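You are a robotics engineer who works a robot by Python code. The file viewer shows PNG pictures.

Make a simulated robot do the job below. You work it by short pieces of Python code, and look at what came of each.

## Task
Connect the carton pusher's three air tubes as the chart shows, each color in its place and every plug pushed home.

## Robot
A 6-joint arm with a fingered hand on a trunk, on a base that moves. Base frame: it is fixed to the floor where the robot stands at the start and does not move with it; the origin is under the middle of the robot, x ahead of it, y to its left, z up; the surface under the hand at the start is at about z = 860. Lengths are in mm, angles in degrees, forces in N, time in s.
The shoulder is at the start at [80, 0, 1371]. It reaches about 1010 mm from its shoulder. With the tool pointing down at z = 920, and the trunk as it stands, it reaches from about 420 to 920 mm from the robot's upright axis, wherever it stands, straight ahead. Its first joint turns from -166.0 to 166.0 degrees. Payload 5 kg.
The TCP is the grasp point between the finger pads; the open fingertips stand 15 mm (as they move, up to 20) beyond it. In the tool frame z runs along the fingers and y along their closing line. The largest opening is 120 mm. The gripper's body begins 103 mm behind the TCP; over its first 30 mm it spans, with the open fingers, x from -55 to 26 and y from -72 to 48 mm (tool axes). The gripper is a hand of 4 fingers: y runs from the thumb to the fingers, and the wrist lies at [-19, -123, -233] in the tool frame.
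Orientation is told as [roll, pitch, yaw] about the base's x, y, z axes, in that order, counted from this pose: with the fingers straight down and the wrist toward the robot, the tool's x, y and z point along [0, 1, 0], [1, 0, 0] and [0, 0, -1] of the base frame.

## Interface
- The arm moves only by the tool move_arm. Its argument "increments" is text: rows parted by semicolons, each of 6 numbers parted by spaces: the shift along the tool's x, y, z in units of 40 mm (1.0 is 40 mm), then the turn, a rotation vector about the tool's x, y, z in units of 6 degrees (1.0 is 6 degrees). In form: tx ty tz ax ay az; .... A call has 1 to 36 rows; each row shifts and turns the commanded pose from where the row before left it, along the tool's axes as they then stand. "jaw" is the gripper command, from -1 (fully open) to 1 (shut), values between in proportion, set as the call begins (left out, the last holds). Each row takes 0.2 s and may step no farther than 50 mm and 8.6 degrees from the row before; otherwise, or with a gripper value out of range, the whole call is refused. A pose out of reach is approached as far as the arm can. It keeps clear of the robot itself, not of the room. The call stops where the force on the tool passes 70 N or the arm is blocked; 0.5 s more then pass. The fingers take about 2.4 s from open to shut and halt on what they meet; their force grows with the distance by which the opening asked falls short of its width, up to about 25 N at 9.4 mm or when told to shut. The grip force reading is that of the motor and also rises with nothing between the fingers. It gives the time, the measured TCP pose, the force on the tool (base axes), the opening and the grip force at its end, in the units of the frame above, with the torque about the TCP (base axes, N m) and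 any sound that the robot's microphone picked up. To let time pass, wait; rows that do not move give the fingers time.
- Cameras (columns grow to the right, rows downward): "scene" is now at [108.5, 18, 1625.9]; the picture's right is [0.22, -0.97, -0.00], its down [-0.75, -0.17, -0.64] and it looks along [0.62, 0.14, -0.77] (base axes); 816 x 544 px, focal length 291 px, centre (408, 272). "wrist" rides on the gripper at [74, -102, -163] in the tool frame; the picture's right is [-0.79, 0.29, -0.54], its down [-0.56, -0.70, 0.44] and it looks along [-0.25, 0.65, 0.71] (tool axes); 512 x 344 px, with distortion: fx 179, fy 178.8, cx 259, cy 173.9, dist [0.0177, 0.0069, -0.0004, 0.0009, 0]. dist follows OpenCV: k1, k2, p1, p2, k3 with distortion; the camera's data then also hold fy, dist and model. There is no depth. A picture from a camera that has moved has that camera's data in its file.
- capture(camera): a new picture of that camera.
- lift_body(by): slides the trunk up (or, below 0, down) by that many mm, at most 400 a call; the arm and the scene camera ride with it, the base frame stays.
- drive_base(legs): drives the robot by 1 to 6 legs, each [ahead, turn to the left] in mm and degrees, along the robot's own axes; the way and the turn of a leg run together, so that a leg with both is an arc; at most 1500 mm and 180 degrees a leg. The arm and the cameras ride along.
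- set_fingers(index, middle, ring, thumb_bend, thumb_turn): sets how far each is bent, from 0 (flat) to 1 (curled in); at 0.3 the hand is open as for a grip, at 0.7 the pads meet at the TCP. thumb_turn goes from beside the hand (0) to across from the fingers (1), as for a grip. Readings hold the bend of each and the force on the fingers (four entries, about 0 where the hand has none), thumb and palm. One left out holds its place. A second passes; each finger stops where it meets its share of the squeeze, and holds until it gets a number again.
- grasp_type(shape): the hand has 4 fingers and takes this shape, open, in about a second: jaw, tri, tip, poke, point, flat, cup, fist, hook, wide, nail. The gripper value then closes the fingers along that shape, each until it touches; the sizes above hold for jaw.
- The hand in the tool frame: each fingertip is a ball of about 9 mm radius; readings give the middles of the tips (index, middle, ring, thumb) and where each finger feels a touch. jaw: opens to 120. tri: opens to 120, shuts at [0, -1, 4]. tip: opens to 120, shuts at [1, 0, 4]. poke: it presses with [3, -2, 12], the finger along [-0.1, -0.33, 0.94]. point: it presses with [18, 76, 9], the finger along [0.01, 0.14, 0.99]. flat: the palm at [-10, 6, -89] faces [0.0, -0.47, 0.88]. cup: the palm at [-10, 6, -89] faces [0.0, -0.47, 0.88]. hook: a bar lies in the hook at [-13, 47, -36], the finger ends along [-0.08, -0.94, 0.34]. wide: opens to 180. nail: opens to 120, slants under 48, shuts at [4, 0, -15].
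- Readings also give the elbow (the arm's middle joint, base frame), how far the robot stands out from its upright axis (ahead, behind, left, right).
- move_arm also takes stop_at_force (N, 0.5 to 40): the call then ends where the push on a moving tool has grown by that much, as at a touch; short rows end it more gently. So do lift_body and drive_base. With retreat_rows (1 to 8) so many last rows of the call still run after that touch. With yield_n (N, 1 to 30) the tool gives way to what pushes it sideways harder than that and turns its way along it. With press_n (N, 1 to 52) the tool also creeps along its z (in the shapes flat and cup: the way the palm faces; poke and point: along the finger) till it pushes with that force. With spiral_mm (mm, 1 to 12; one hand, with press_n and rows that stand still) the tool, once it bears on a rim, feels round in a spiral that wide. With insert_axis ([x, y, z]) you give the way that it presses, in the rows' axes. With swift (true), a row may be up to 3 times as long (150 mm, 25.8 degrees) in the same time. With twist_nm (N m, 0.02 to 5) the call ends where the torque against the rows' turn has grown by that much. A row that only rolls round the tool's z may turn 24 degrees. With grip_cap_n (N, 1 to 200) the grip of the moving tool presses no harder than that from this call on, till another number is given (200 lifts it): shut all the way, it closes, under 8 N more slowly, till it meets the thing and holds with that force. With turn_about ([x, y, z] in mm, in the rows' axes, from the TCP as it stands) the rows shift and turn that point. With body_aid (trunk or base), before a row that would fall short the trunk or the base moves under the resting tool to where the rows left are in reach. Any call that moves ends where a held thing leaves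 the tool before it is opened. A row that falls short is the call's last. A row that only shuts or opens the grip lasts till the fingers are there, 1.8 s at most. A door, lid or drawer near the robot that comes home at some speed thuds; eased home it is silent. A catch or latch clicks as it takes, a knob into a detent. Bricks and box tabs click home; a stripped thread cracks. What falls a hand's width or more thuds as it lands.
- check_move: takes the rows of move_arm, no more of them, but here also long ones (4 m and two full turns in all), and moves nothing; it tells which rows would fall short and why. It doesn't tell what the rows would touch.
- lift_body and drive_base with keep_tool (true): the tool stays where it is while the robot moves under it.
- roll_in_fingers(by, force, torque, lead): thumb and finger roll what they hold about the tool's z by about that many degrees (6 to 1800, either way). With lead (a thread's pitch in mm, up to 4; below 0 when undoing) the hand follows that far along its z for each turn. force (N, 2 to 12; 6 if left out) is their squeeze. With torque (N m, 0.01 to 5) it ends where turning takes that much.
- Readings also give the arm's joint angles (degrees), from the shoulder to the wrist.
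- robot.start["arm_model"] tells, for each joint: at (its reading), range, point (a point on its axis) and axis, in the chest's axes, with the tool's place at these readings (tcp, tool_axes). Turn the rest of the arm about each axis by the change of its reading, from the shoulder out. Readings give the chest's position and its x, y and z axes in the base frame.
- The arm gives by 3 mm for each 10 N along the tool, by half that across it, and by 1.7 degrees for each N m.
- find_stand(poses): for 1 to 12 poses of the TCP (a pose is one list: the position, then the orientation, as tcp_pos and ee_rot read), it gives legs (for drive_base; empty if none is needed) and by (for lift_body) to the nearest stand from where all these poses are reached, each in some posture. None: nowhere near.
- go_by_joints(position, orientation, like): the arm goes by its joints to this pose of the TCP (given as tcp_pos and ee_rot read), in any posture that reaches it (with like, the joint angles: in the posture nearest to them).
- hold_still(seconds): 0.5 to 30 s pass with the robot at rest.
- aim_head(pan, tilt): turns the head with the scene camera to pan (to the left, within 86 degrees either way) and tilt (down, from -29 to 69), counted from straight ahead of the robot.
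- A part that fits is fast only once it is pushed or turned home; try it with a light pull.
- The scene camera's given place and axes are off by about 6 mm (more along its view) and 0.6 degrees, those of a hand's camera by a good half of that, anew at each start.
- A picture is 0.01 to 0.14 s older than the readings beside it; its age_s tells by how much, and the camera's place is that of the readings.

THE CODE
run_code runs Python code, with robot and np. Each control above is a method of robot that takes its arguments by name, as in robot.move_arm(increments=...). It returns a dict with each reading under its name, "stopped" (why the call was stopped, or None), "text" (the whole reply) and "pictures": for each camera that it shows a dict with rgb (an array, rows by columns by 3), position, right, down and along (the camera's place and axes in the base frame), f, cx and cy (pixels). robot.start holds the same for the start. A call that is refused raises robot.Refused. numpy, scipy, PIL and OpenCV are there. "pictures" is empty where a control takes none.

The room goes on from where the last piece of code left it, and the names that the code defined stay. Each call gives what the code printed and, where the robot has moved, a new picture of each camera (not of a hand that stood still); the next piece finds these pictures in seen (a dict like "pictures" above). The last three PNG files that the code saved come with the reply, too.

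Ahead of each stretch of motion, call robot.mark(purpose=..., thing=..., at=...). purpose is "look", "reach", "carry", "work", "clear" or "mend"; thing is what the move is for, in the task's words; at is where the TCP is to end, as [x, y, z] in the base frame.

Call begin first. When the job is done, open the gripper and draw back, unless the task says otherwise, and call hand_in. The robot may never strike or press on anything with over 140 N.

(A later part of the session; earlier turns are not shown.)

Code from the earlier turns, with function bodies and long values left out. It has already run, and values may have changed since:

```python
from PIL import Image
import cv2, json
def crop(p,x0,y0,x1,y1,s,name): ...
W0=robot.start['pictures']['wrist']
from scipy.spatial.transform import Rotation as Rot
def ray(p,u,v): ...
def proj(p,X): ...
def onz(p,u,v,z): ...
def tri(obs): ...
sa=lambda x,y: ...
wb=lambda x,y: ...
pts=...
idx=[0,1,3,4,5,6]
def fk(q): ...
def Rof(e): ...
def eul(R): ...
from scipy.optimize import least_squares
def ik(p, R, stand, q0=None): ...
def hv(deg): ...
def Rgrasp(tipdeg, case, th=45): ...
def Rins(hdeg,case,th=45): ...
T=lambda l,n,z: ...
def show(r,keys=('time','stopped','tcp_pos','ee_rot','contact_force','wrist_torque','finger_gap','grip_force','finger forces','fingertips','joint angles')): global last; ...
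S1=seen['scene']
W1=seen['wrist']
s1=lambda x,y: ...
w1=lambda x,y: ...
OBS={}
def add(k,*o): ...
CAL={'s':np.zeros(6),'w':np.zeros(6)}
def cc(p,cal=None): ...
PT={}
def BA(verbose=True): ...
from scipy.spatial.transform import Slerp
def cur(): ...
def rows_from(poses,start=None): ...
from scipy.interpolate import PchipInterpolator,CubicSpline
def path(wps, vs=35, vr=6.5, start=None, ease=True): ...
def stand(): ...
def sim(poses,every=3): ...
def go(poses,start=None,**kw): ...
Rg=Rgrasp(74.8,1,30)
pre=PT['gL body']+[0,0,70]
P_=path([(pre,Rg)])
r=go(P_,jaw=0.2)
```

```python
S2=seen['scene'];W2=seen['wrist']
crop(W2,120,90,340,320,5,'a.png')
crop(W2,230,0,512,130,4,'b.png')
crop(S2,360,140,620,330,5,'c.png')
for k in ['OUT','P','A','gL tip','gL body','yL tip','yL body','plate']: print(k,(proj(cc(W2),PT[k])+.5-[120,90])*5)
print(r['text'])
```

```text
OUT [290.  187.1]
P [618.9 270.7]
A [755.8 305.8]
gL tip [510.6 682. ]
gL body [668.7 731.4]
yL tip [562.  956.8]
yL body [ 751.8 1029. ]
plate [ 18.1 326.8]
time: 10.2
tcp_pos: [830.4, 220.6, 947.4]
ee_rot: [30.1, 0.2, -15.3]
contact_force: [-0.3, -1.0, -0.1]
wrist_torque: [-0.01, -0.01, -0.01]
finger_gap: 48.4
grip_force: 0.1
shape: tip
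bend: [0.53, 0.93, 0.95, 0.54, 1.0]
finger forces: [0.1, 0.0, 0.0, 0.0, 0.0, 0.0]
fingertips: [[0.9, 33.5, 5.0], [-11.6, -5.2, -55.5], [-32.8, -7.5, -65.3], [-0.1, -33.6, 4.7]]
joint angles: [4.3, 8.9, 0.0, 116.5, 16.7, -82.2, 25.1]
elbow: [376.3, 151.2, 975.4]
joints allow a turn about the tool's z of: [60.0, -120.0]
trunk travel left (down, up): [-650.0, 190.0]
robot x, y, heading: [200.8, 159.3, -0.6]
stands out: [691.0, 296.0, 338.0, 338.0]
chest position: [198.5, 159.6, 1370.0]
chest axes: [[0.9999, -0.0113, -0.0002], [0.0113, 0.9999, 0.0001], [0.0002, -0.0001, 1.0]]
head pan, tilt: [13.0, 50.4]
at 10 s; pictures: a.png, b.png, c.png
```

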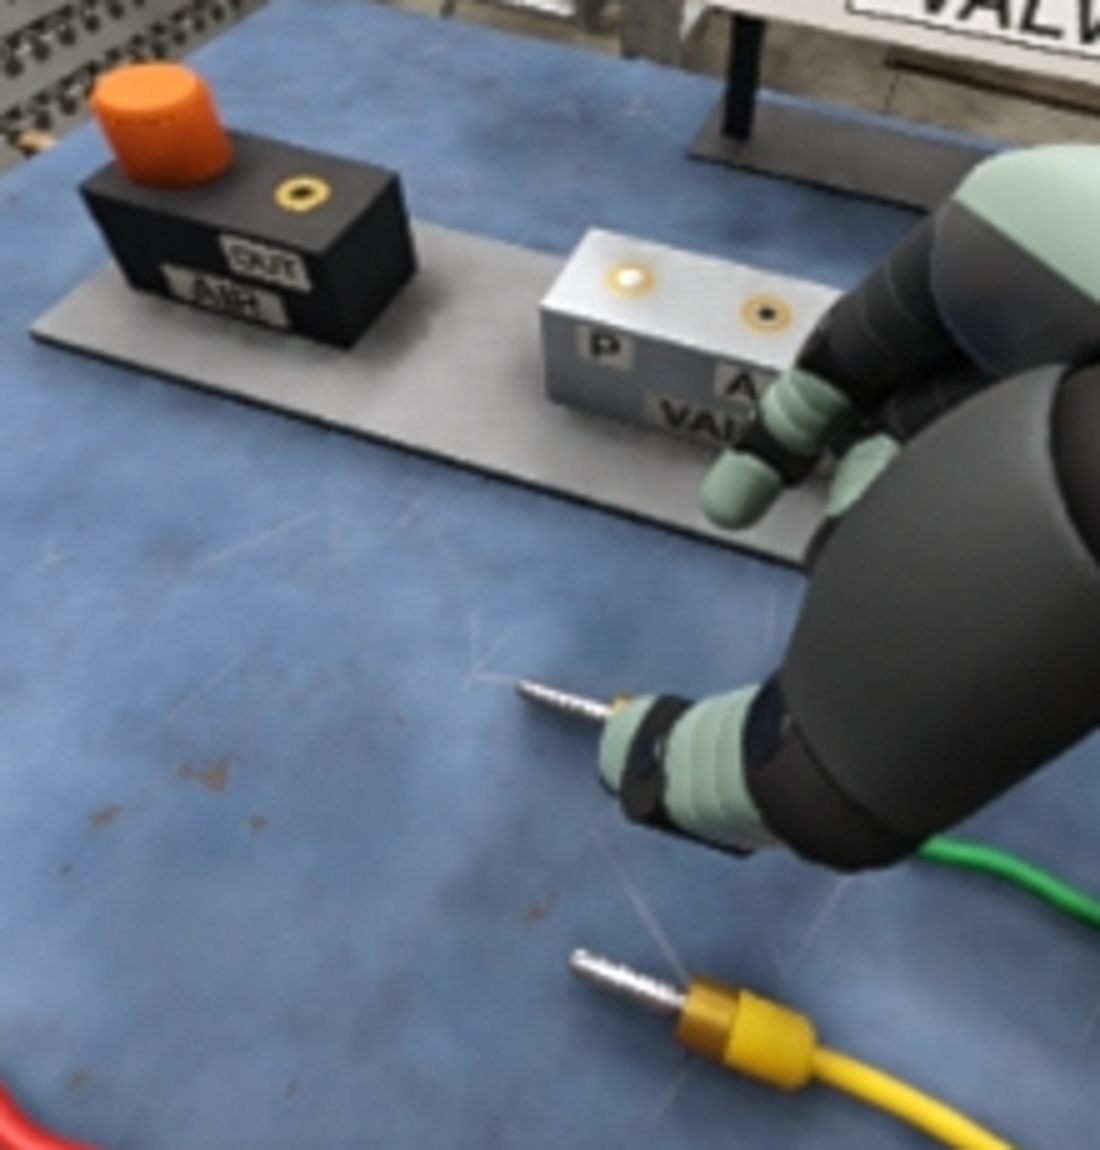

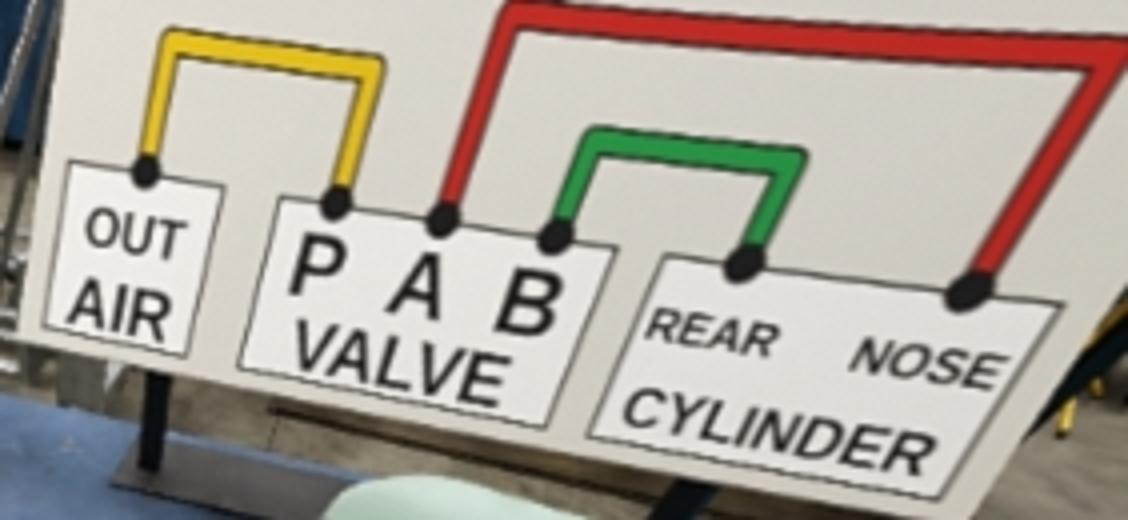

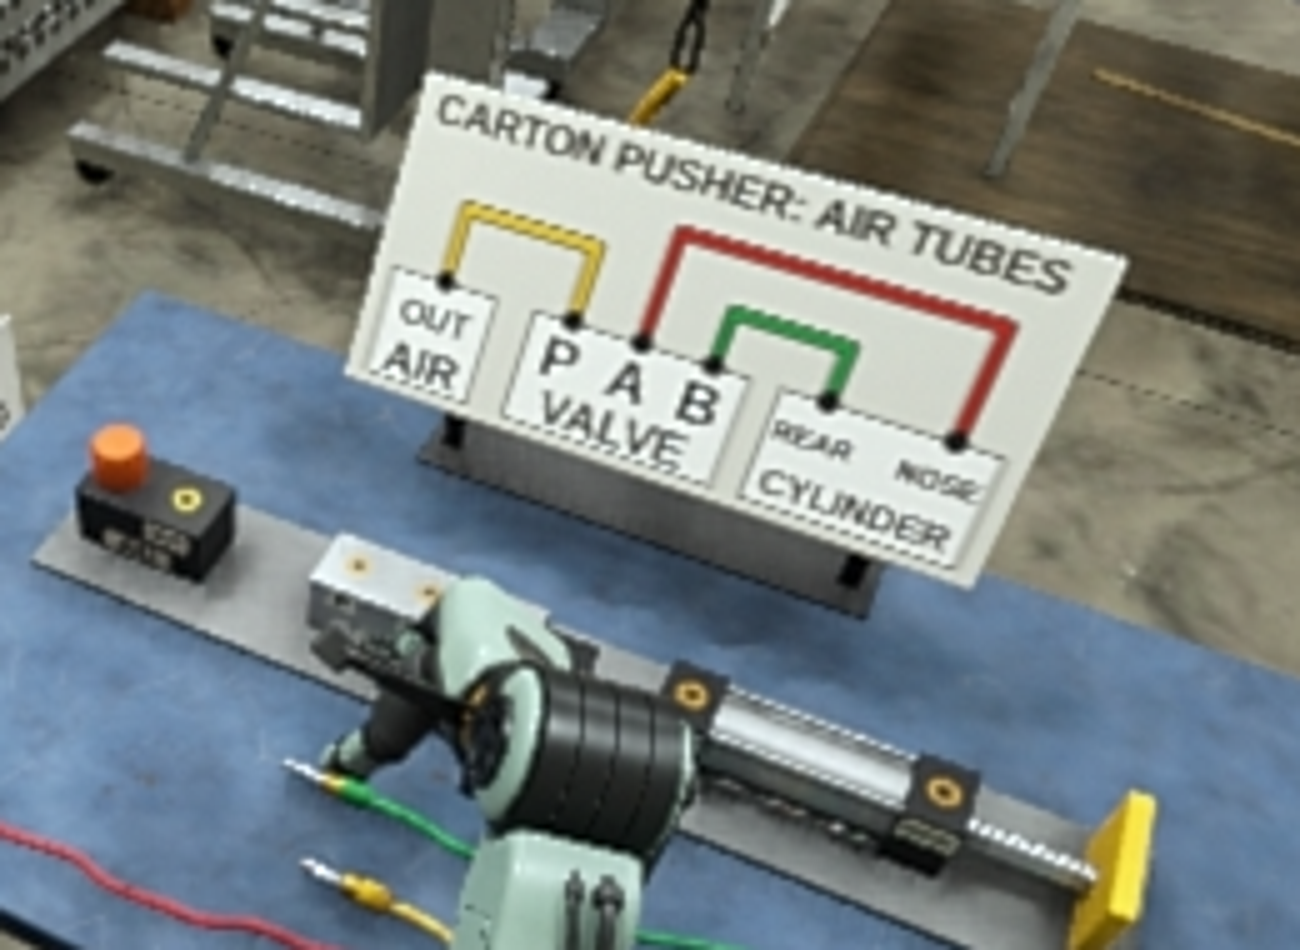

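```python
w2=lambda x,y:(W2,120+x/5-0.5,90+y/5-0.5)
w2b=lambda x,y:(W2,230+x/4-0.5,y/4-0.5)
s2=lambda x,y:(S2,360+x/5-0.5,140+y/5-0.5)
add('OUT',w2(302,193));add('P',w2(630,277));add('A',w2(766,314));add('REAR',s2(692,694))
add('gL tip',w2(519,687));add('yL tip',w2(573,960));add('yL body',w2(767,1040));add('plate',w2(29,331))
add('chartOUT',w2b(146,170),s2(445,279));add('chartP',w2b(336,202),s2(573,320));add('chartA',w2b(442,219),s2(642,342))
add('chartB',w2b(555,236),s2(714,364),wb(843,338),w1(973,378));add('chartREAR',w2b(743,263),s2(828,401),wb(904,404));add('chartNOSE',w2b(968,293),s2(957,440),wb(966,472))
add('valveFL',w2(540,303),w1(420,409),wb(446,320));add('valveBL',w2(594,229),w1(506,363),wb(506,307))
BA()
p,R=cur()
for i in (0,3):
    X=p+R@np.array(last['fingertips'][i]);print('tip',(proj(cc(W2),X)+.5-[120,90])*5, 9*179/np.linalg.norm(X-W2['position'])*5)
zc=PT['yL body'][2]
pp=[onz(cc(W2),*w2(x,y)[1:],zc) for x,y in [(573,960),(686,1006),(735,1026),(808,1058)]]
print(pp,[np.linalg.norm(q-pp[0]) for q in pp])
def ang(a,b): 
    return np.arccos(ray(*a)[1]@ray(*b)[1])
d=np.linalg.norm(PT['yL body']-W2['position'])
print('body dia',d*ang(w2(783,1005),w2(757,1076)),'collar',d*ang(w2(720,983),w2(697,1051)),'stem',d*ang(w2(636,969),w2(626,997)),'tube',d*ang(w2(882,1072),w2(870,1100)))
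```

```text
cal {'s': array([-2.99,  2.  , 16.08,  0.04, -0.1 , -0.24]), 'w': array([-2.65,  4.48,  1.5 ,  0.11, -0.2 , -0.03])} sd [3.04 3.   3.88 0.17 0.21 0.15 1.52 1.82 3.52 0.13 0.16 0.12]
OUT [1008.9  375.1  918.2] sd [3.7 1.4 2.2] res [0.3 0.2 0.2 0.2 0.2]
P [973.5 249.8 919. ] sd [3.6 1.5 2.1] res [0.3 0.  0.2 0.1 0.1]
A [959.6 201.9 918.8] sd [3.6 1.6 2.2] res [0.1 0.2 0.2 0.  0.2]
B [946.3 153.7 918.4] sd [3.7 1.7 2.3] res [0.  0.1 0.1 0. ]
REAR [911.8  33.8 918.9] sd [3.6 1.8 2.3] res [0.2 0.2 0.2 0.2]
gL tip [842.4 270.9 868.7] sd [3.7 1.8 2.7] res [0.5 0.2 0.1 0.2 0.5]
gL body [829.2 223.1 870.3] sd [3.7 1.9 2.9] res [0.1 0.1 0.1 0.2]
yL tip [773.1 246.8 868.8] sd [3.6 1.8 2.6] res [0.3 0.4 0.7 0.5 0.7]
yL body [759.4 200.4 871.4] sd [3.6 1.8 2.5] res [0.8 0.5 0.2 0.7 0.2]
rR body [645.2  -6.7 870. ] sd [3.8 2.  4.4] res [0.4 0.2]
yR tip [ 622.4 -247.2  868.9] sd [3.8 2.7 3.9] res [0.4 0.2 0.6]
yR body [ 635.7 -199.7  870.6] sd [3.8 2.7 3.9] res [1.  0.6 0.2]
gR tip [ 692.1 -266.   866.4] sd [4.  3.  4.4] res [0.2 0.3 0.2]
tablecorner [1313.1  488.9  856.8] sd [14.1  8.3  9.1] res [0. 0.]
plate [976.9 480.6 867.2] sd [4.  2.3 3. ] res [0.3 0.5 0.2 0.4 0.1]
chartBL [1107.6  284.9  965.3] sd [5.2 2.2 3.9] res [0.2 0.1 0.4 0.3]
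chartP [1108.   140.9 1034.1] sd [4.  1.6 2.4] res [0.  0.2 0.3 0.1 0.2]
NOSE [ 870.5 -109.4  920.2] sd [3.6 2.  2.6] res [0.2 0.2 0. ]
gR body [ 703.4 -216.8  870.8] sd [5.7 3.7 7.2] res [0.2 0.2]
rR tip [632.6 -54.3 871.6] sd [3.8 2.3 5.4] res [0.1 0.1]
rL body [803.1 550.9 869.9] sd [10.1  7.4 12.5] res [0.2 0.2]
rL tip [810.4 591.2 876.9] sd [10.4  8.2 12.7] res [0. 0.]
chartOUT [1131.6  225.9 1034.6] sd [4.2 1.5 2.4] res [0.2 0.2 0.2 0.2 0.2]
chartA [1095.6   96.2 1033.7] sd [3.9 1.7 2.4] res [0.2 0.2 0.1 0.5 0.1 0.1]
chartB [1082.6   52.1 1033.9] sd [3.9 1.9 2.5] res [0.1 0.3 0.2 0.2]
chartREAR [1063.2  -17.  1033.6] sd [4.  2.1 2.6] res [0.1 0.2 0.3]
chartNOSE [1042.9  -90.3 1033. ] sd [3.8 2.4 2.7] res [0.3 0.2 0.6]
valveFL [956.5 278.6 918.1] sd [3.9 1.7 2.9] res [0.4 0.3 0.6]
valveBL [998.9 265.4 919.6] sd [4.  1.7 2.9] res [0.2 0.3 0. ]
tip [735.2 490.5] 35.3737967256042
tip [652.9 741.4] 41.13059909118882
[array([773.2, 247.1, 871.4]), array([765. , 219.5, 871.4]), array([761.5, 207.9, 871.4]), array([756.2, 191. , 871.4])] [np.float64(0.0), np.float64(28.86701801173902), np.float64(40.98161320587395), np.float64(58.676154293190216)]
body dia 15.143016646965137 collar 14.466206309882182 stem 6.0928761194271335 tube 6.0197838092888984
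at 10 s; pictures: none, as the robot has not moved
```

```python
BALL=np.array([0.5,0,4.5])
gb=PT['gL body'].copy();gt=PT['gL tip']
azi=np.degrees(np.arctan2(*(gt-gb)[[1,0]]));print(azi,np.linalg.norm((gt-gb)[:2]))
Rg=Rgrasp(azi,1,30)
gc=gb+hv(azi)*1.0; gc[2]=870.5
tg=gc-Rg@BALL
r=go(path([(tg+[0,0,10],Rg)],vs=22),jaw=0.35)
W3=seen_w=r['pictures']['wrist']
def mk(p,box,s,name,P3=(),cal=True):
    x0,y0,x1,y1=box
    im=np.array(Image.fromarray(p['rgb']).crop(box).resize((int((x1-x0)*s),int((y1-y0)*s)),Image.BICUBIC))
    for X in P3:
        u=(proj(cc(p),X)+.5-[x0,y0])*s
        if np.all(np.abs(u)<1e4): cv2.drawMarker(im,tuple(int(round(a)) for a in u),(255,0,255),cv2.MARKER_CROSS,12,1)
    Image.fromarray(im).save(name)
def tips():
    p,R=cur();return [p+R@np.array(last['fingertips'][i]) for i in (0,3)]
mk(W3,(190,150,330,270),8,'a.png',tips()+[gb,gt])
```

```text
74.57799519685182 49.582765095414004
{'time': 11.7, 'stopped': None, 'tcp_pos': [828.2, 225.2, 884.1], 'ee_rot': [29.7, -0.2, -15.1], 'contact_force': [0.6, -0.3, 0.6], 'wrist_torque': [-0.01, -0.02, 0.01], 'finger_gap': 36.1, 'grip_force': 0.0, 'finger forces': [0.1, 0.0, 0.0, 0.1, 0.0, 0.0], 'fingertips': [[0.6, 28.0, 5.1], [-11.3, -3.7, -55.5], [-32.8, -7.5, -65.3], [-0.3, -29.9, 4.0]], 'joint angles': [3.7, 4.8, 0.0, 110.1, 16.9, -71.5, 22.0]}
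   err [-0.6  3.7 -0. ] [-0.3 -0.1  0.3]
Traceback (most recent call last):
  File "code10", line 9, in <module>
    W3=seen_w=r['pictures']['wrist']
              ~~~~~~~~~~~~~^^^^^^^^^
KeyError: 'wrist'
at 12 s; pictures: scene, wrist
```

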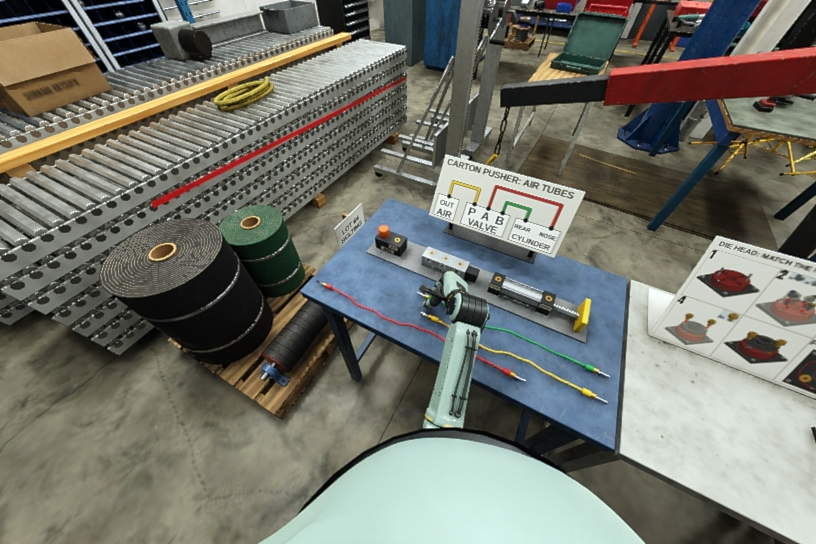

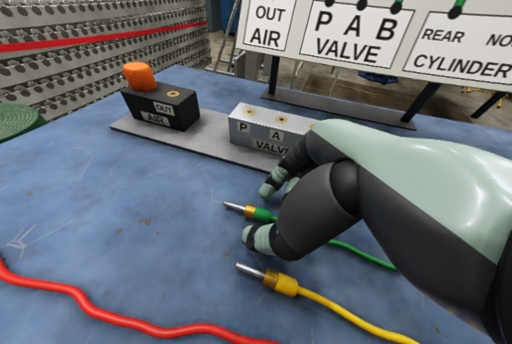

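```python
W3=seen['wrist']
def mk(p,box,s,name,P3=()):
    x0,y0,x1,y1=box
    im=np.array(Image.fromarray(p['rgb']).crop(box).resize((int((x1-x0)*s),int((y1-y0)*s)),Image.BICUBIC))
    for X in P3:
        u=(proj(cc(p),X)+.5-[x0,y0])*s
        if np.all(np.abs(u)<1e4): cv2.drawMarker(im,tuple(int(round(a)) for a in u),(255,0,255),cv2.MARKER_CROSS,12,1)
    Image.fromarray(im).save(name)
def tips():
    p,R=cur();return [p+R@np.array(last['fingertips'][i]) for i in (0,3)]
def campose(p):
    # tool pose that goes with a wrist picture
    M=np.array([p['right'],p['down'],p['along']]).T
    R=M@MC.T; return p['position']-R@PC,R
p0,Rr=np.array(robot.start['tcp_pos']),Rof(robot.start['ee_rot'])
MC=Rr.T@np.array([W0['right'],W0['down'],W0['along']]).T;PC=Rr.T@(W0['position']-p0)
for w in (W1,W2,W3): 
    a,b=campose(w);print(a,eul(b))
mk(W3,(190,160,330,310),8,'a.png',tips()+[gb,gt,PT['yL tip'],PT['yL body']])
mk(W3,(110,60,330,170),6,'b.png',[PT[k] for k in('OUT','P','A','B','valveFL','valveBL','plate')])
```

```text
[ 911.    91.9 1168.9] [ 0.  -0.2 -0.6]
[831.  221.4 946.3] [ 30.2   0.3 -15.3]
[828.4 225.8 882.6] [ 29.8  -0.2 -15.2]
at 12 s; pictures: a.png, b.png
```

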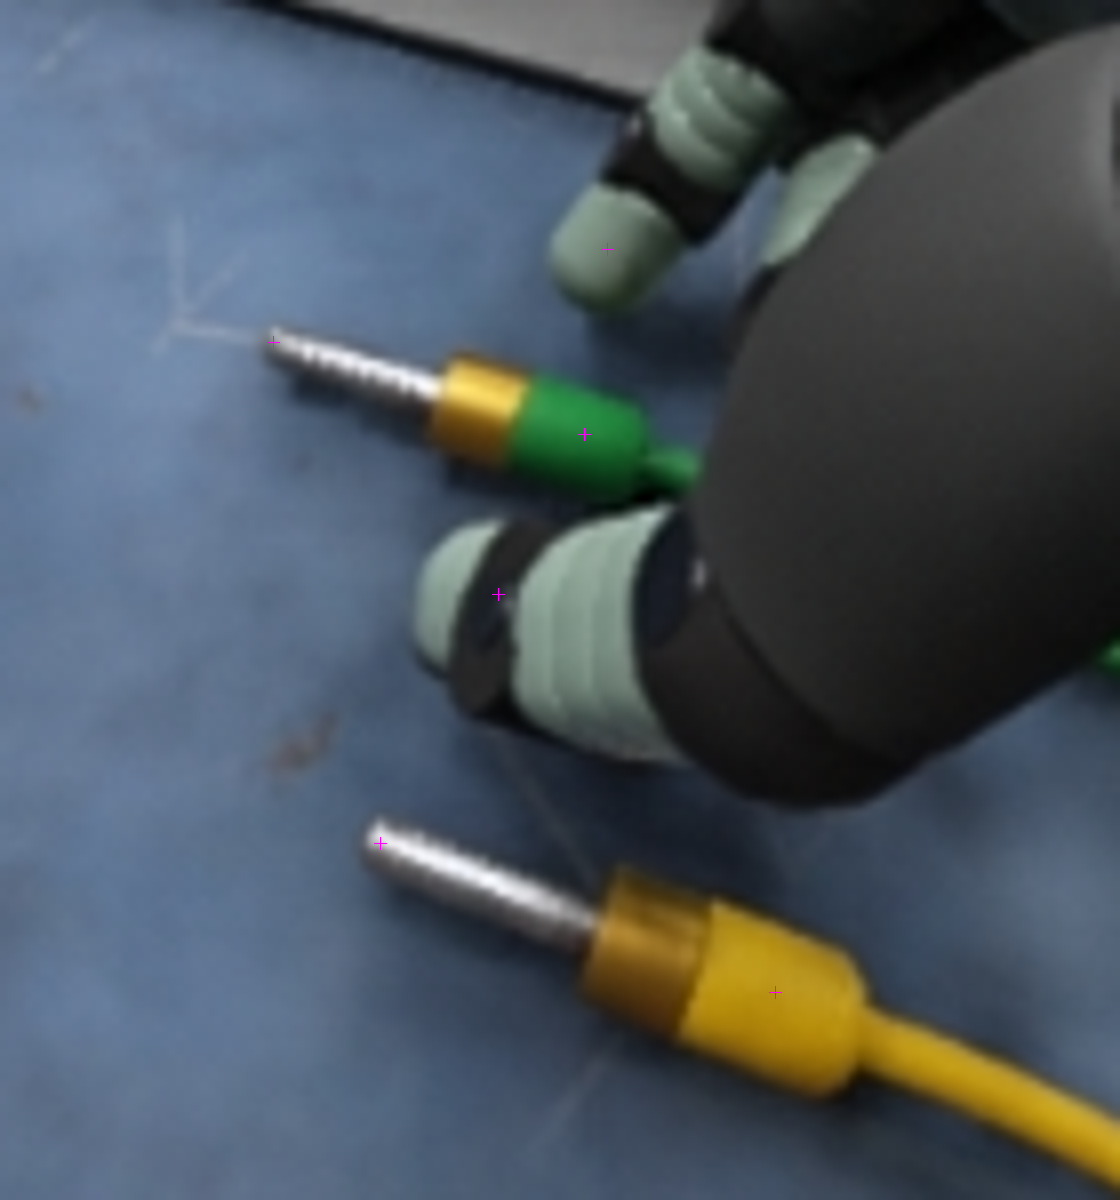

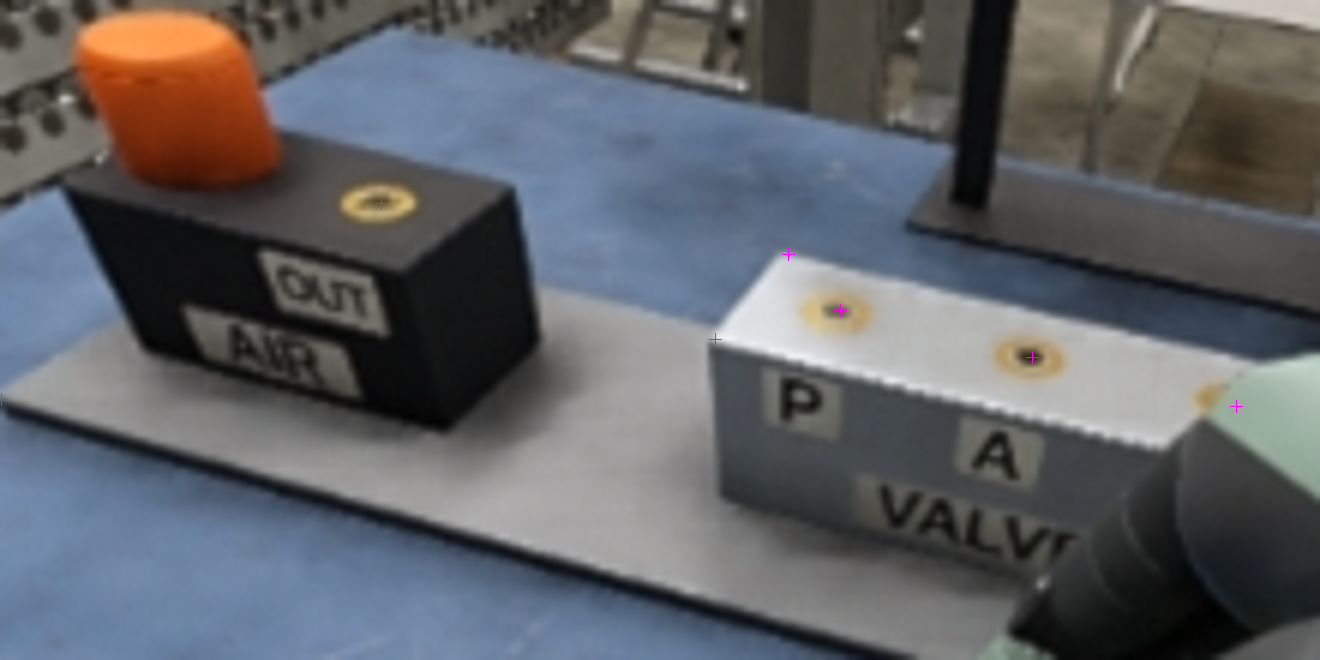

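```python
w3=lambda x,y:(W3,190+x/8-0.5,160+y/8-0.5)
w3b=lambda x,y:(W3,110+x/6-0.5,60+y/6-0.5)
add('OUT',w3b(379,202));add('P',w3b(836,312));add('A',w3b(1029,357));add('gL tip',w3(270,341));add('yL tip',w3(374,841));add('gL body',w3(578,437));add('yL body',w3(773,998))
add('valveFL',w3b(711,342));add('valveBL',w3b(781,253))
BA(['OUT','P','A','B','REAR','NOSE','gL body','gL tip','yL body'])
CMD=[tg+[0,0,10]+[0.3,3.4,-0.3],Rg.copy()]
def mv(poses,**kw):
    # rows from the commanded pose as I track it
    r=robot.move_arm(increments=rows_from(poses,(CMD[0],CMD[1])),**kw);show(r)
    p,R=cur()
    if r['stopped']: CMD[0],CMD[1]=p,R
    else: CMD[0],CMD[1]=np.array(poses[-1][0],float),poses[-1][1]
    print('   err',p-poses[-1][0],np.degrees(Rot.from_matrix(R@poses[-1][1].T).as_rotvec()))
    return r
def C(): return (CMD[0].copy(),CMD[1].copy())
t=tg+[0.3,0.7,0]
P_=[(t+[0,1.5,7.5],Rg),(t+[0,0,5],Rg)]+[(t+[0,0,4-0.8*i],Rg) for i in range(11)]
r=mv(P_,stop_at_force=2.5)
print(r['text'])
```

```text
cal {'s': array([-2.29,  1.42, 15.71, -0.02, -0.19, -0.14]), 'w': array([-2.29,  4.75,  1.65,  0.07, -0.35,  0.05])} sd [2.97 2.96 3.89 0.17 0.19 0.14 1.41 1.79 3.54 0.11 0.12 0.1 ]
OUT [1008.3  375.5  918.4] sd [3.6 1.3 1.9] res [0.3 0.2 0.2 0.3 0.3 0. ]
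P [973.4 250.6 918.2] sd [3.6 1.4 2. ] res [0.2 0.1 0.3 0.1 0.3 0.2]
A [959.2 202.5 918.3] sd [3.5 1.4 2. ] res [0.1 0.2 0.2 0.1 0.2 0.2]
B [945.6 154.2 918.1] sd [3.6 1.5 2.3] res [0.  0.  0.1 0. ]
REAR [911.1  34.4 918.4] sd [3.6 1.6 2.3] res [0.1 0.2 0.2 0.2]
gL tip [841.6 271.4 869.3] sd [3.7 1.6 2.4] res [0.5 0.2 0.1 0.2 0.4 0.1]
gL body [828.6 224.1 869.8] sd [3.6 1.6 2.4] res [0.2 0.2 0.2 0.1 0.1]
yL body [758.6 200.9 871.7] sd [3.6 1.6 2.4] res [0.8 0.5 0.3 0.6 0.2 0.3]
NOSE [ 869.8 -108.8  919.4] sd [3.6 1.8 2.5] res [0.2 0.2 0. ]
{'time': 14.2, 'stopped': "stopped in row 10: the force on the tool changed by as much as was asked; the commanded pose now lies on the row's line, as far along as the tool got", 'tcp_pos': [828.7, 220.7, 876.0], 'ee_rot': [29.7, -0.2, -15.1], 'contact_force': [0.1, 0.2, 1.4], 'wrist_torque': [-0.01, 0.02, -0.01], 'finger_gap': 37.3, 'grip_force': 0.0, 'finger forces': [0.0, 0.0, 0.1, 0.0, 0.5, 0.1], 'fingertips': [[0.6, 28.0, 5.1], [-11.3, -3.7, -55.5], [-32.8, -7.5, -65.3], [-0.3, -29.9, 4.0]], 'joint angles': [4.3, 4.6, 0.0, 109.0, 17.5, -70.5, 21.1]}
   err [-0.4 -1.5  5.9] [-0.3 -0.1  0.3]
time: 14.2
tcp_pos: [828.7, 220.7, 876.0]
ee_rot: [29.7, -0.2, -15.1]
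contact_force: [0.1, 0.2, 1.4]
wrist_torque: [-0.01, 0.02, -0.01]
finger_gap: 37.3
grip_force: 0.0
shape: tip
bend: [0.56, 0.93, 0.95, 0.57, 1.0]
finger forces: [0.0, 0.0, 0.1, 0.0, 0.5, 0.1]
fingertips: [[0.6, 28.0, 5.1], [-11.3, -3.7, -55.5], [-32.8, -7.5, -65.3], [-0.3, -29.9, 4.0]]
touch: [-, -, -, [-7.7, -32.2, 15.3]]
joint angles: [4.3, 4.6, 0.0, 109.0, 17.5, -70.5, 21.1]
elbow: [347.7, 154.7, 969.9]
joints allow a turn about the tool's z of: [80.0, -130.0]
trunk travel left (down, up): [-650.0, 190.0]
robot x, y, heading: [200.8, 159.3, -0.6]
stands out: [685.0, 296.0, 338.0, 338.0]
chest position: [198.3, 159.7, 1370.0]
chest axes: [[0.9999, -0.0113, 0.0001], [0.0113, 0.9999, 0.0], [-0.0001, 0.0, 1.0]]
head pan, tilt: [13.0, 50.4]
stopped in row 10: the force on the tool changed by as much as was asked; the commanded pose now lies on the row's line, as far along as the tool got
at 14 s; pictures: scene, wrist
```

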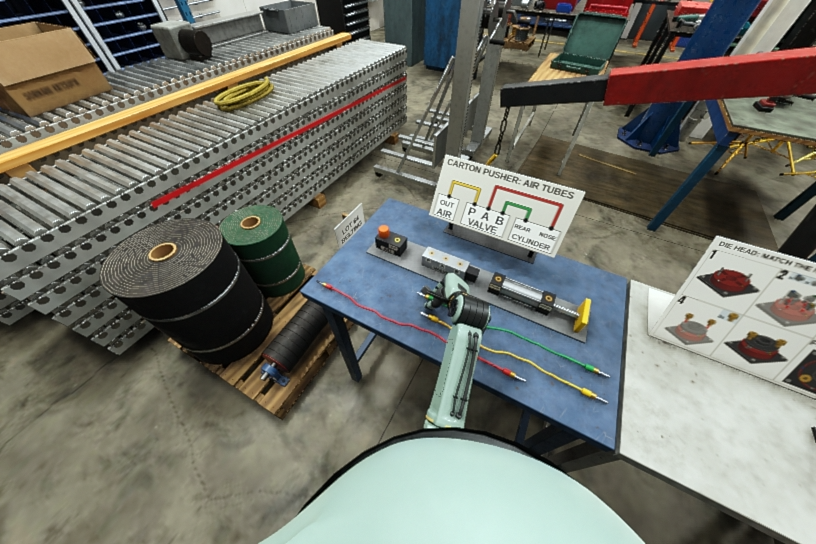

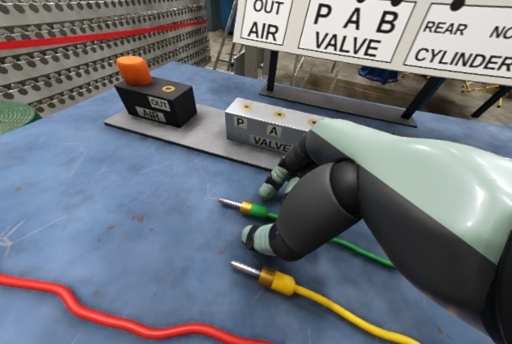

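```python
W4=seen['wrist']
r=mv([C()]*4,jaw=1.0)
print(r['text'])
W5=robot.capture(camera='wrist')['pictures']['wrist']
mk(W5,(190,160,330,280),8,'a.png',tips())
```

```text
{'time': 16.7, 'stopped': None, 'tcp_pos': [830.0, 220.0, 880.0], 'ee_rot': [30.0, -0.5, -15.1], 'contact_force': [0.0, 1.2, 9.6], 'wrist_torque': [0.07, 0.01, 0.02], 'finger_gap': 6.3, 'grip_force': 4.8, 'finger forces': [7.0, 0.1, 0.0, 0.1, 5.8, 0.1], 'fingertips': [[4.1, 4.3, 2.5], [-12.0, -3.4, -63.4], [-33.6, -7.8, -72.1], [-1.1, -12.9, 2.4]], 'joint angles': [4.4, 4.7, 0.0, 109.3, 17.6, -70.6, 21.1]}
   err [ 1.3 -0.7  4. ] [ 0.2 -0.4  0. ]
time: 16.7
tcp_pos: [830.0, 220.0, 880.0]
ee_rot: [30.0, -0.5, -15.1]
contact_force: [0.0, 1.2, 9.6]
mean force: [-0.08, 0.09, 3.77]
wrist_torque: [0.07, 0.01, 0.02]
finger_gap: 6.3
grip_force: 4.8
shape: tip
bend: [0.71, 0.97, 0.99, 0.66, 1.0]
finger forces: [7.0, 0.1, 0.0, 0.1, 5.8, 0.1]
fingertips: [[4.1, 4.3, 2.5], [-12.0, -3.4, -63.4], [-33.6, -7.8, -72.1], [-1.1, -12.9, 2.4]]
touch: [[-0.3, 1.1, 8.7], -, -, [-1.7, -8.2, 6.3]]
joint angles: [4.4, 4.7, 0.0, 109.3, 17.6, -70.6, 21.1]
elbow: [351.1, 151.5, 969.7]
joints allow a turn about the tool's z of: [80.0, -130.0]
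trunk travel left (down, up): [-650.0, 190.0]
robot x, y, heading: [200.8, 159.3, -0.6]
stands out: [670.0, 296.0, 338.0, 338.0]
chest position: [197.2, 159.6, 1370.1]
chest axes: [[0.9999, -0.0113, 0.0007], [0.0113, 0.9999, 0.0], [-0.0007, 0.0, 1.0]]
head pan, tilt: [13.0, 50.4]
at 17 s; pictures: scene, wrist, a.png
```

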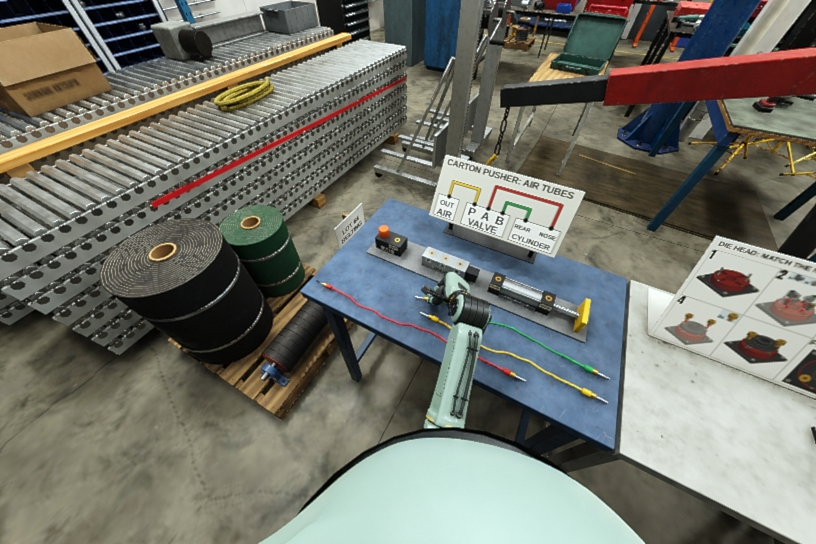

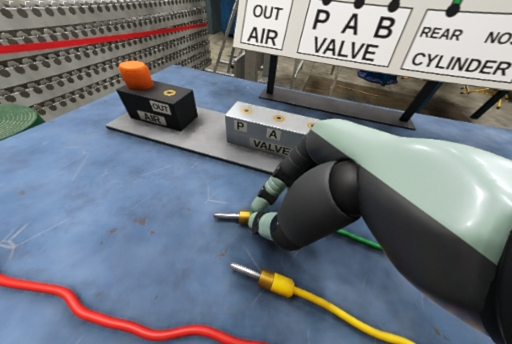

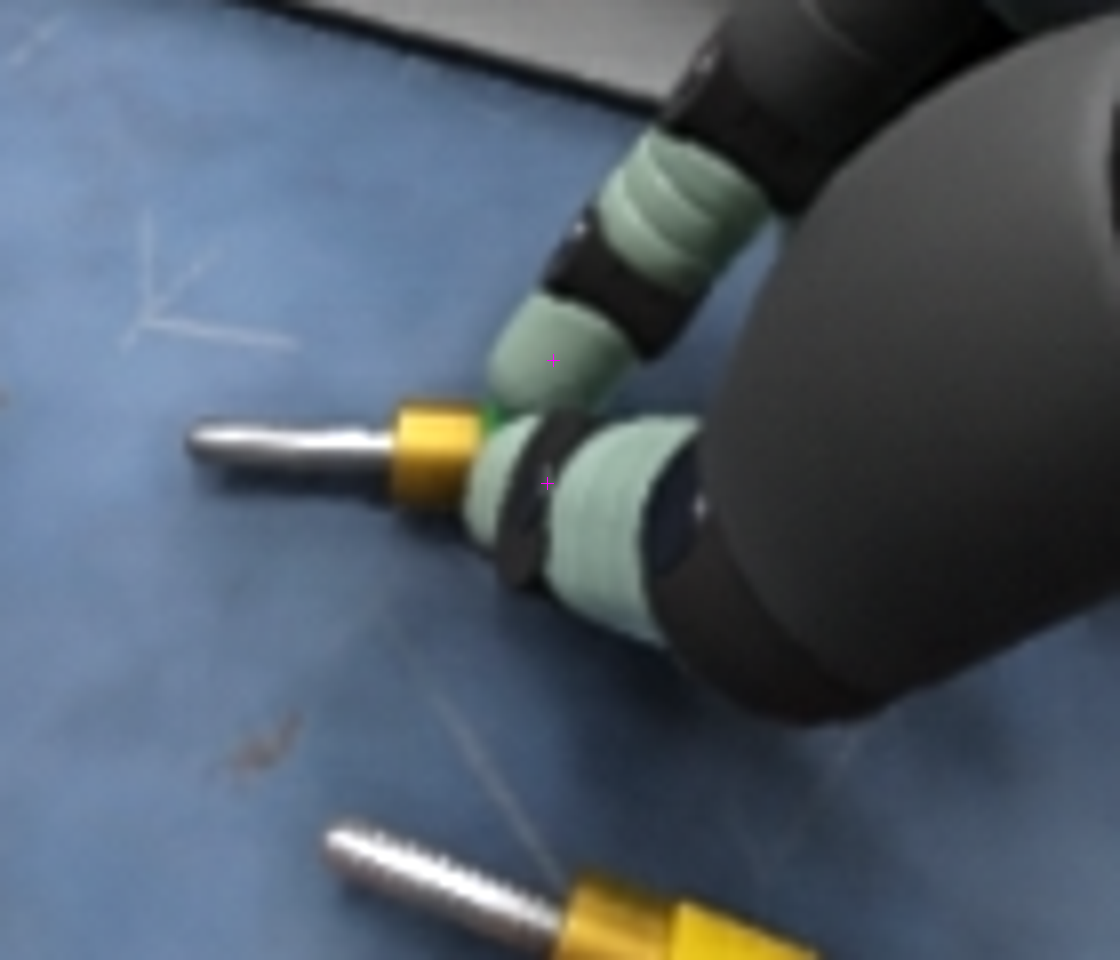

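```python
robot.mark(purpose='mend',thing='green tube, left plug',at=[830,220,905])
Rg2=Rgrasp(62,1,22)
p,R=C()
r=mv([(p+[0,0,3],R),(p+[0,0,5],R)]+path([(p+[3,0,32],Rg2)],start=(p+[0,0,5],R),vs=14,vr=5),jaw=0.45)
r=robot.grasp_type(shape='nail');show(r)
r=mv([C()]*3,jaw=0.53)
print(r['text'])
W6=robot.capture(camera='wrist')['pictures']['wrist']
mk(W6,(190,140,340,280),8,'a.png',tips())
```

```text
{'time': 18.8, 'stopped': None, 'tcp_pos': [831.1, 221.4, 908.6], 'ee_rot': [21.9, 0.1, -28.2], 'contact_force': [-0.2, -0.5, 0.1], 'wrist_torque': [0.01, -0.01, -0.03], 'finger_gap': 34.2, 'grip_force': 0.0, 'finger forces': [0.1, 0.0, 0.1, 0.1, 0.1, 0.0], 'fingertips': [[0.7, 25.7, 5.0], [-11.5, -3.0, -56.5], [-33.1, -9.2, -66.2], [0.2, -26.8, 2.1]], 'joint angles': [-4.5, 6.9, 0.0, 114.9, -3.8, -79.8, 38.8]}
   err [-0.6  0.7  0.6] [-0.   0.1 -0.2]
{'time': 19.8, 'stopped': None, 'tcp_pos': [830.9, 221.4, 908.5], 'ee_rot': [21.9, 0.2, -28.2], 'contact_force': [0.0, 0.3, -0.3], 'wrist_torque': [0.0, 0.03, -0.02], 'finger_gap': 117.9, 'grip_force': 0.0, 'finger forces': [0.0, 0.1, 0.0, 0.0, 0.0, 0.0], 'fingertips': [[0.5, 66.6, 4.0], [-11.5, -3.0, -56.5], [-33.1, -9.2, -66.2], [0.2, -68.7, 2.8]], 'joint angles': [-4.5, 6.9, 0.0, 114.9, -3.8, -79.8, 38.7]}
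{'time': 22.6, 'stopped': None, 'tcp_pos': [830.9, 221.4, 908.5], 'ee_rot': [21.9, 0.2, -28.2], 'contact_force': [-0.1, -0.3, -0.1], 'wrist_torque': [0.0, 0.05, 0.03], 'finger_gap': 28.5, 'grip_force': 0.1, 'finger forces': [0.0, 0.0, 0.0, 0.0, 0.0, 0.1], 'fingertips': [[4.3, 23.3, -14.8], [-11.5, -3.0, -56.5], [-31.9, -8.1, -65.4], [2.6, -23.6, -15.6]], 'joint angles': [-4.5, 6.9, 0.0, 114.9, -3.8, -79.7, 38.7]}
   err [-0.8  0.7  0.5] [ 0.   0.2 -0.2]
time: 22.6
tcp_pos: [830.9, 221.4, 908.5]
ee_rot: [21.9, 0.2, -28.2]
contact_force: [-0.1, -0.3, -0.1]
mean force: [0.01, 0.02, 0.1]
wrist_torque: [0.0, 0.05, 0.03]
finger_gap: 28.5
grip_force: 0.1
shape: nail
bend: [0.71, 0.93, 0.95, 0.48, 1.0]
finger forces: [0.0, 0.0, 0.0, 0.0, 0.0, 0.1]
fingertips: [[4.3, 23.3, -14.8], [-11.5, -3.0, -56.5], [-31.9, -8.1, -65.4], [2.6, -23.6, -15.6]]
joint angles: [-4.5, 6.9, 0.0, 114.9, -3.8, -79.7, 38.7]
elbow: [363.4, 165.7, 970.9]
joints allow a turn about the tool's z of: [60.0, -140.0]
trunk travel left (down, up): [-650.0, 190.0]
robot x, y, heading: [200.8, 159.3, -0.6]
stands out: [697.0, 296.0, 338.0, 338.0]
chest position: [199.7, 160.2, 1370.3]
chest axes: [[0.9999, -0.0113, 0.0], [0.0113, 0.9999, 0.0], [0.0, 0.0, 1.0]]
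head pan, tilt: [13.0, 50.4]
at 23 s; pictures: scene, wrist, a.png
```

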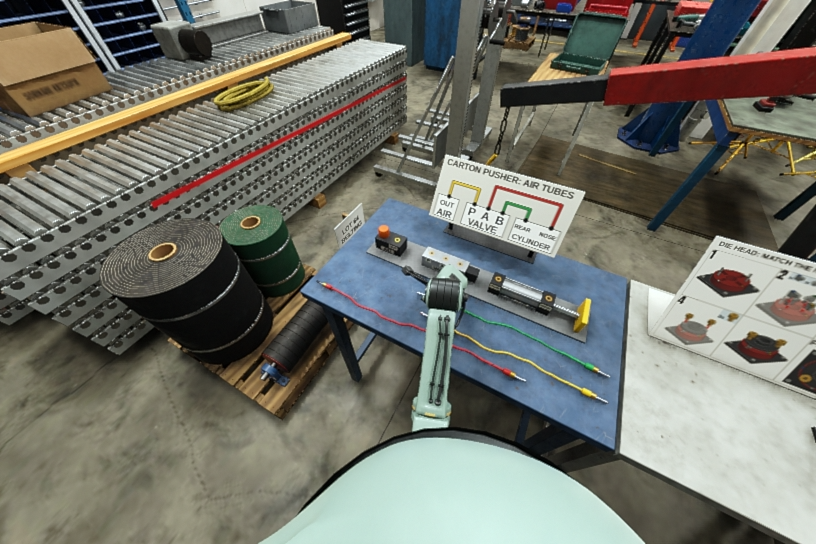

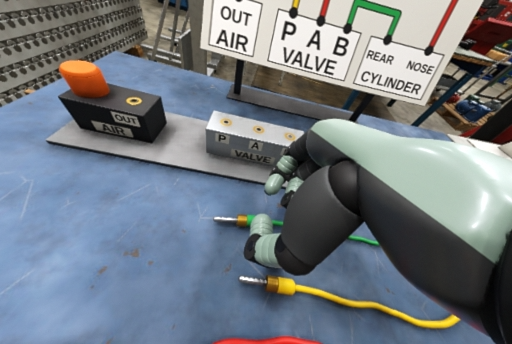

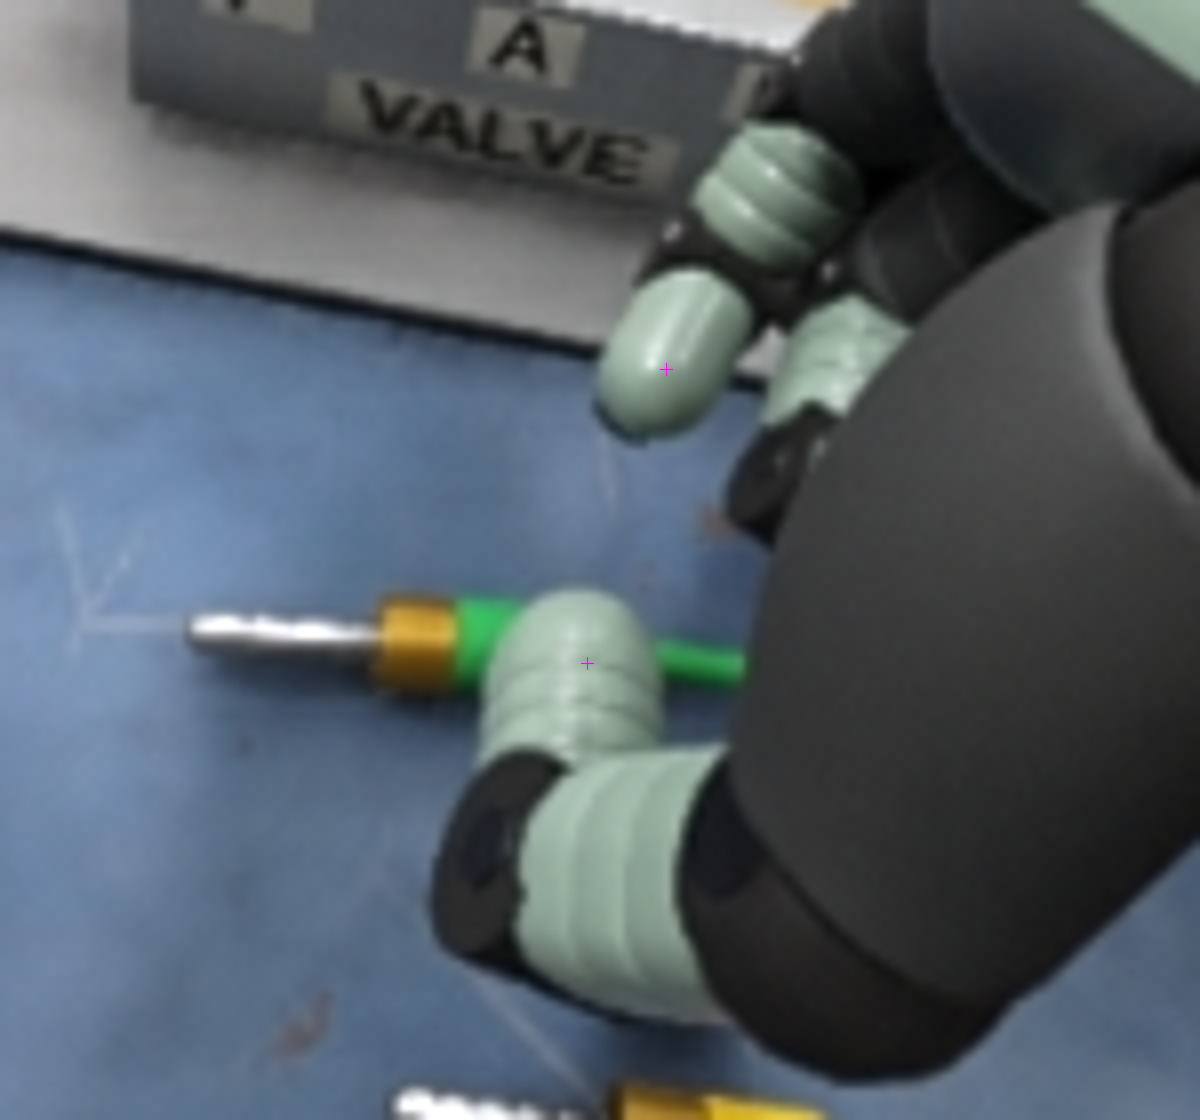

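```python
w6=lambda x,y:(W6,190+x/8-0.5,140+y/8-0.5)
def toolray(p,u,v):
    a,R=campose(p);o,d=ray(cc(p),u,v);return R.T@(o-a),R.T@d
for nm,xy,xx in [('mid bellows',(835,360),-12),('mid black',(785,475),-12),('idx bellows',(775,195),5),('thumb joint',(520,860),3)]:
    o,d=toolray(*w6(*xy));print(nm,o+d*(xx-o[0])/d[0])
pp=[onz(cc(W6),*w6(x,y)[1:],868) for x,y in [(185,632),(378,641),(458,645),(700,661)]]
print(pp,[np.linalg.norm(q-pp[0]) for q in pp],np.degrees(np.arctan2(*(pp[0]-pp[2])[[1,0]])))
print(tips())
mk(W6,(190,95,320,165),9,'a.png',[PT[k] for k in('P','A','B','valveFL','valveBL')])
mk(W6,(100,70,170,130),9,'b.png',[PT['OUT']])
```

```text
mid bellows [-12.   26.7 -34.3]
mid black [-12.    9.1 -28.8]
idx bellows [  5.   44.9 -35.9]
thumb joint [  3.  -49.  -18.9]
[array([843. , 275.1, 868. ]), array([838.5, 245.5, 868. ]), array([836.6, 232.8, 868. ]), array([829.9, 193. , 868. ])] [np.float64(0.0), np.float64(29.910042584802156), np.float64(42.7515335402447), np.float64(83.1420615509187)] 81.45112504965432
[array([850.8, 209. , 923.8]), array([808.5, 229.5, 924. ])]
at 23 s; pictures: a.png, b.png
```

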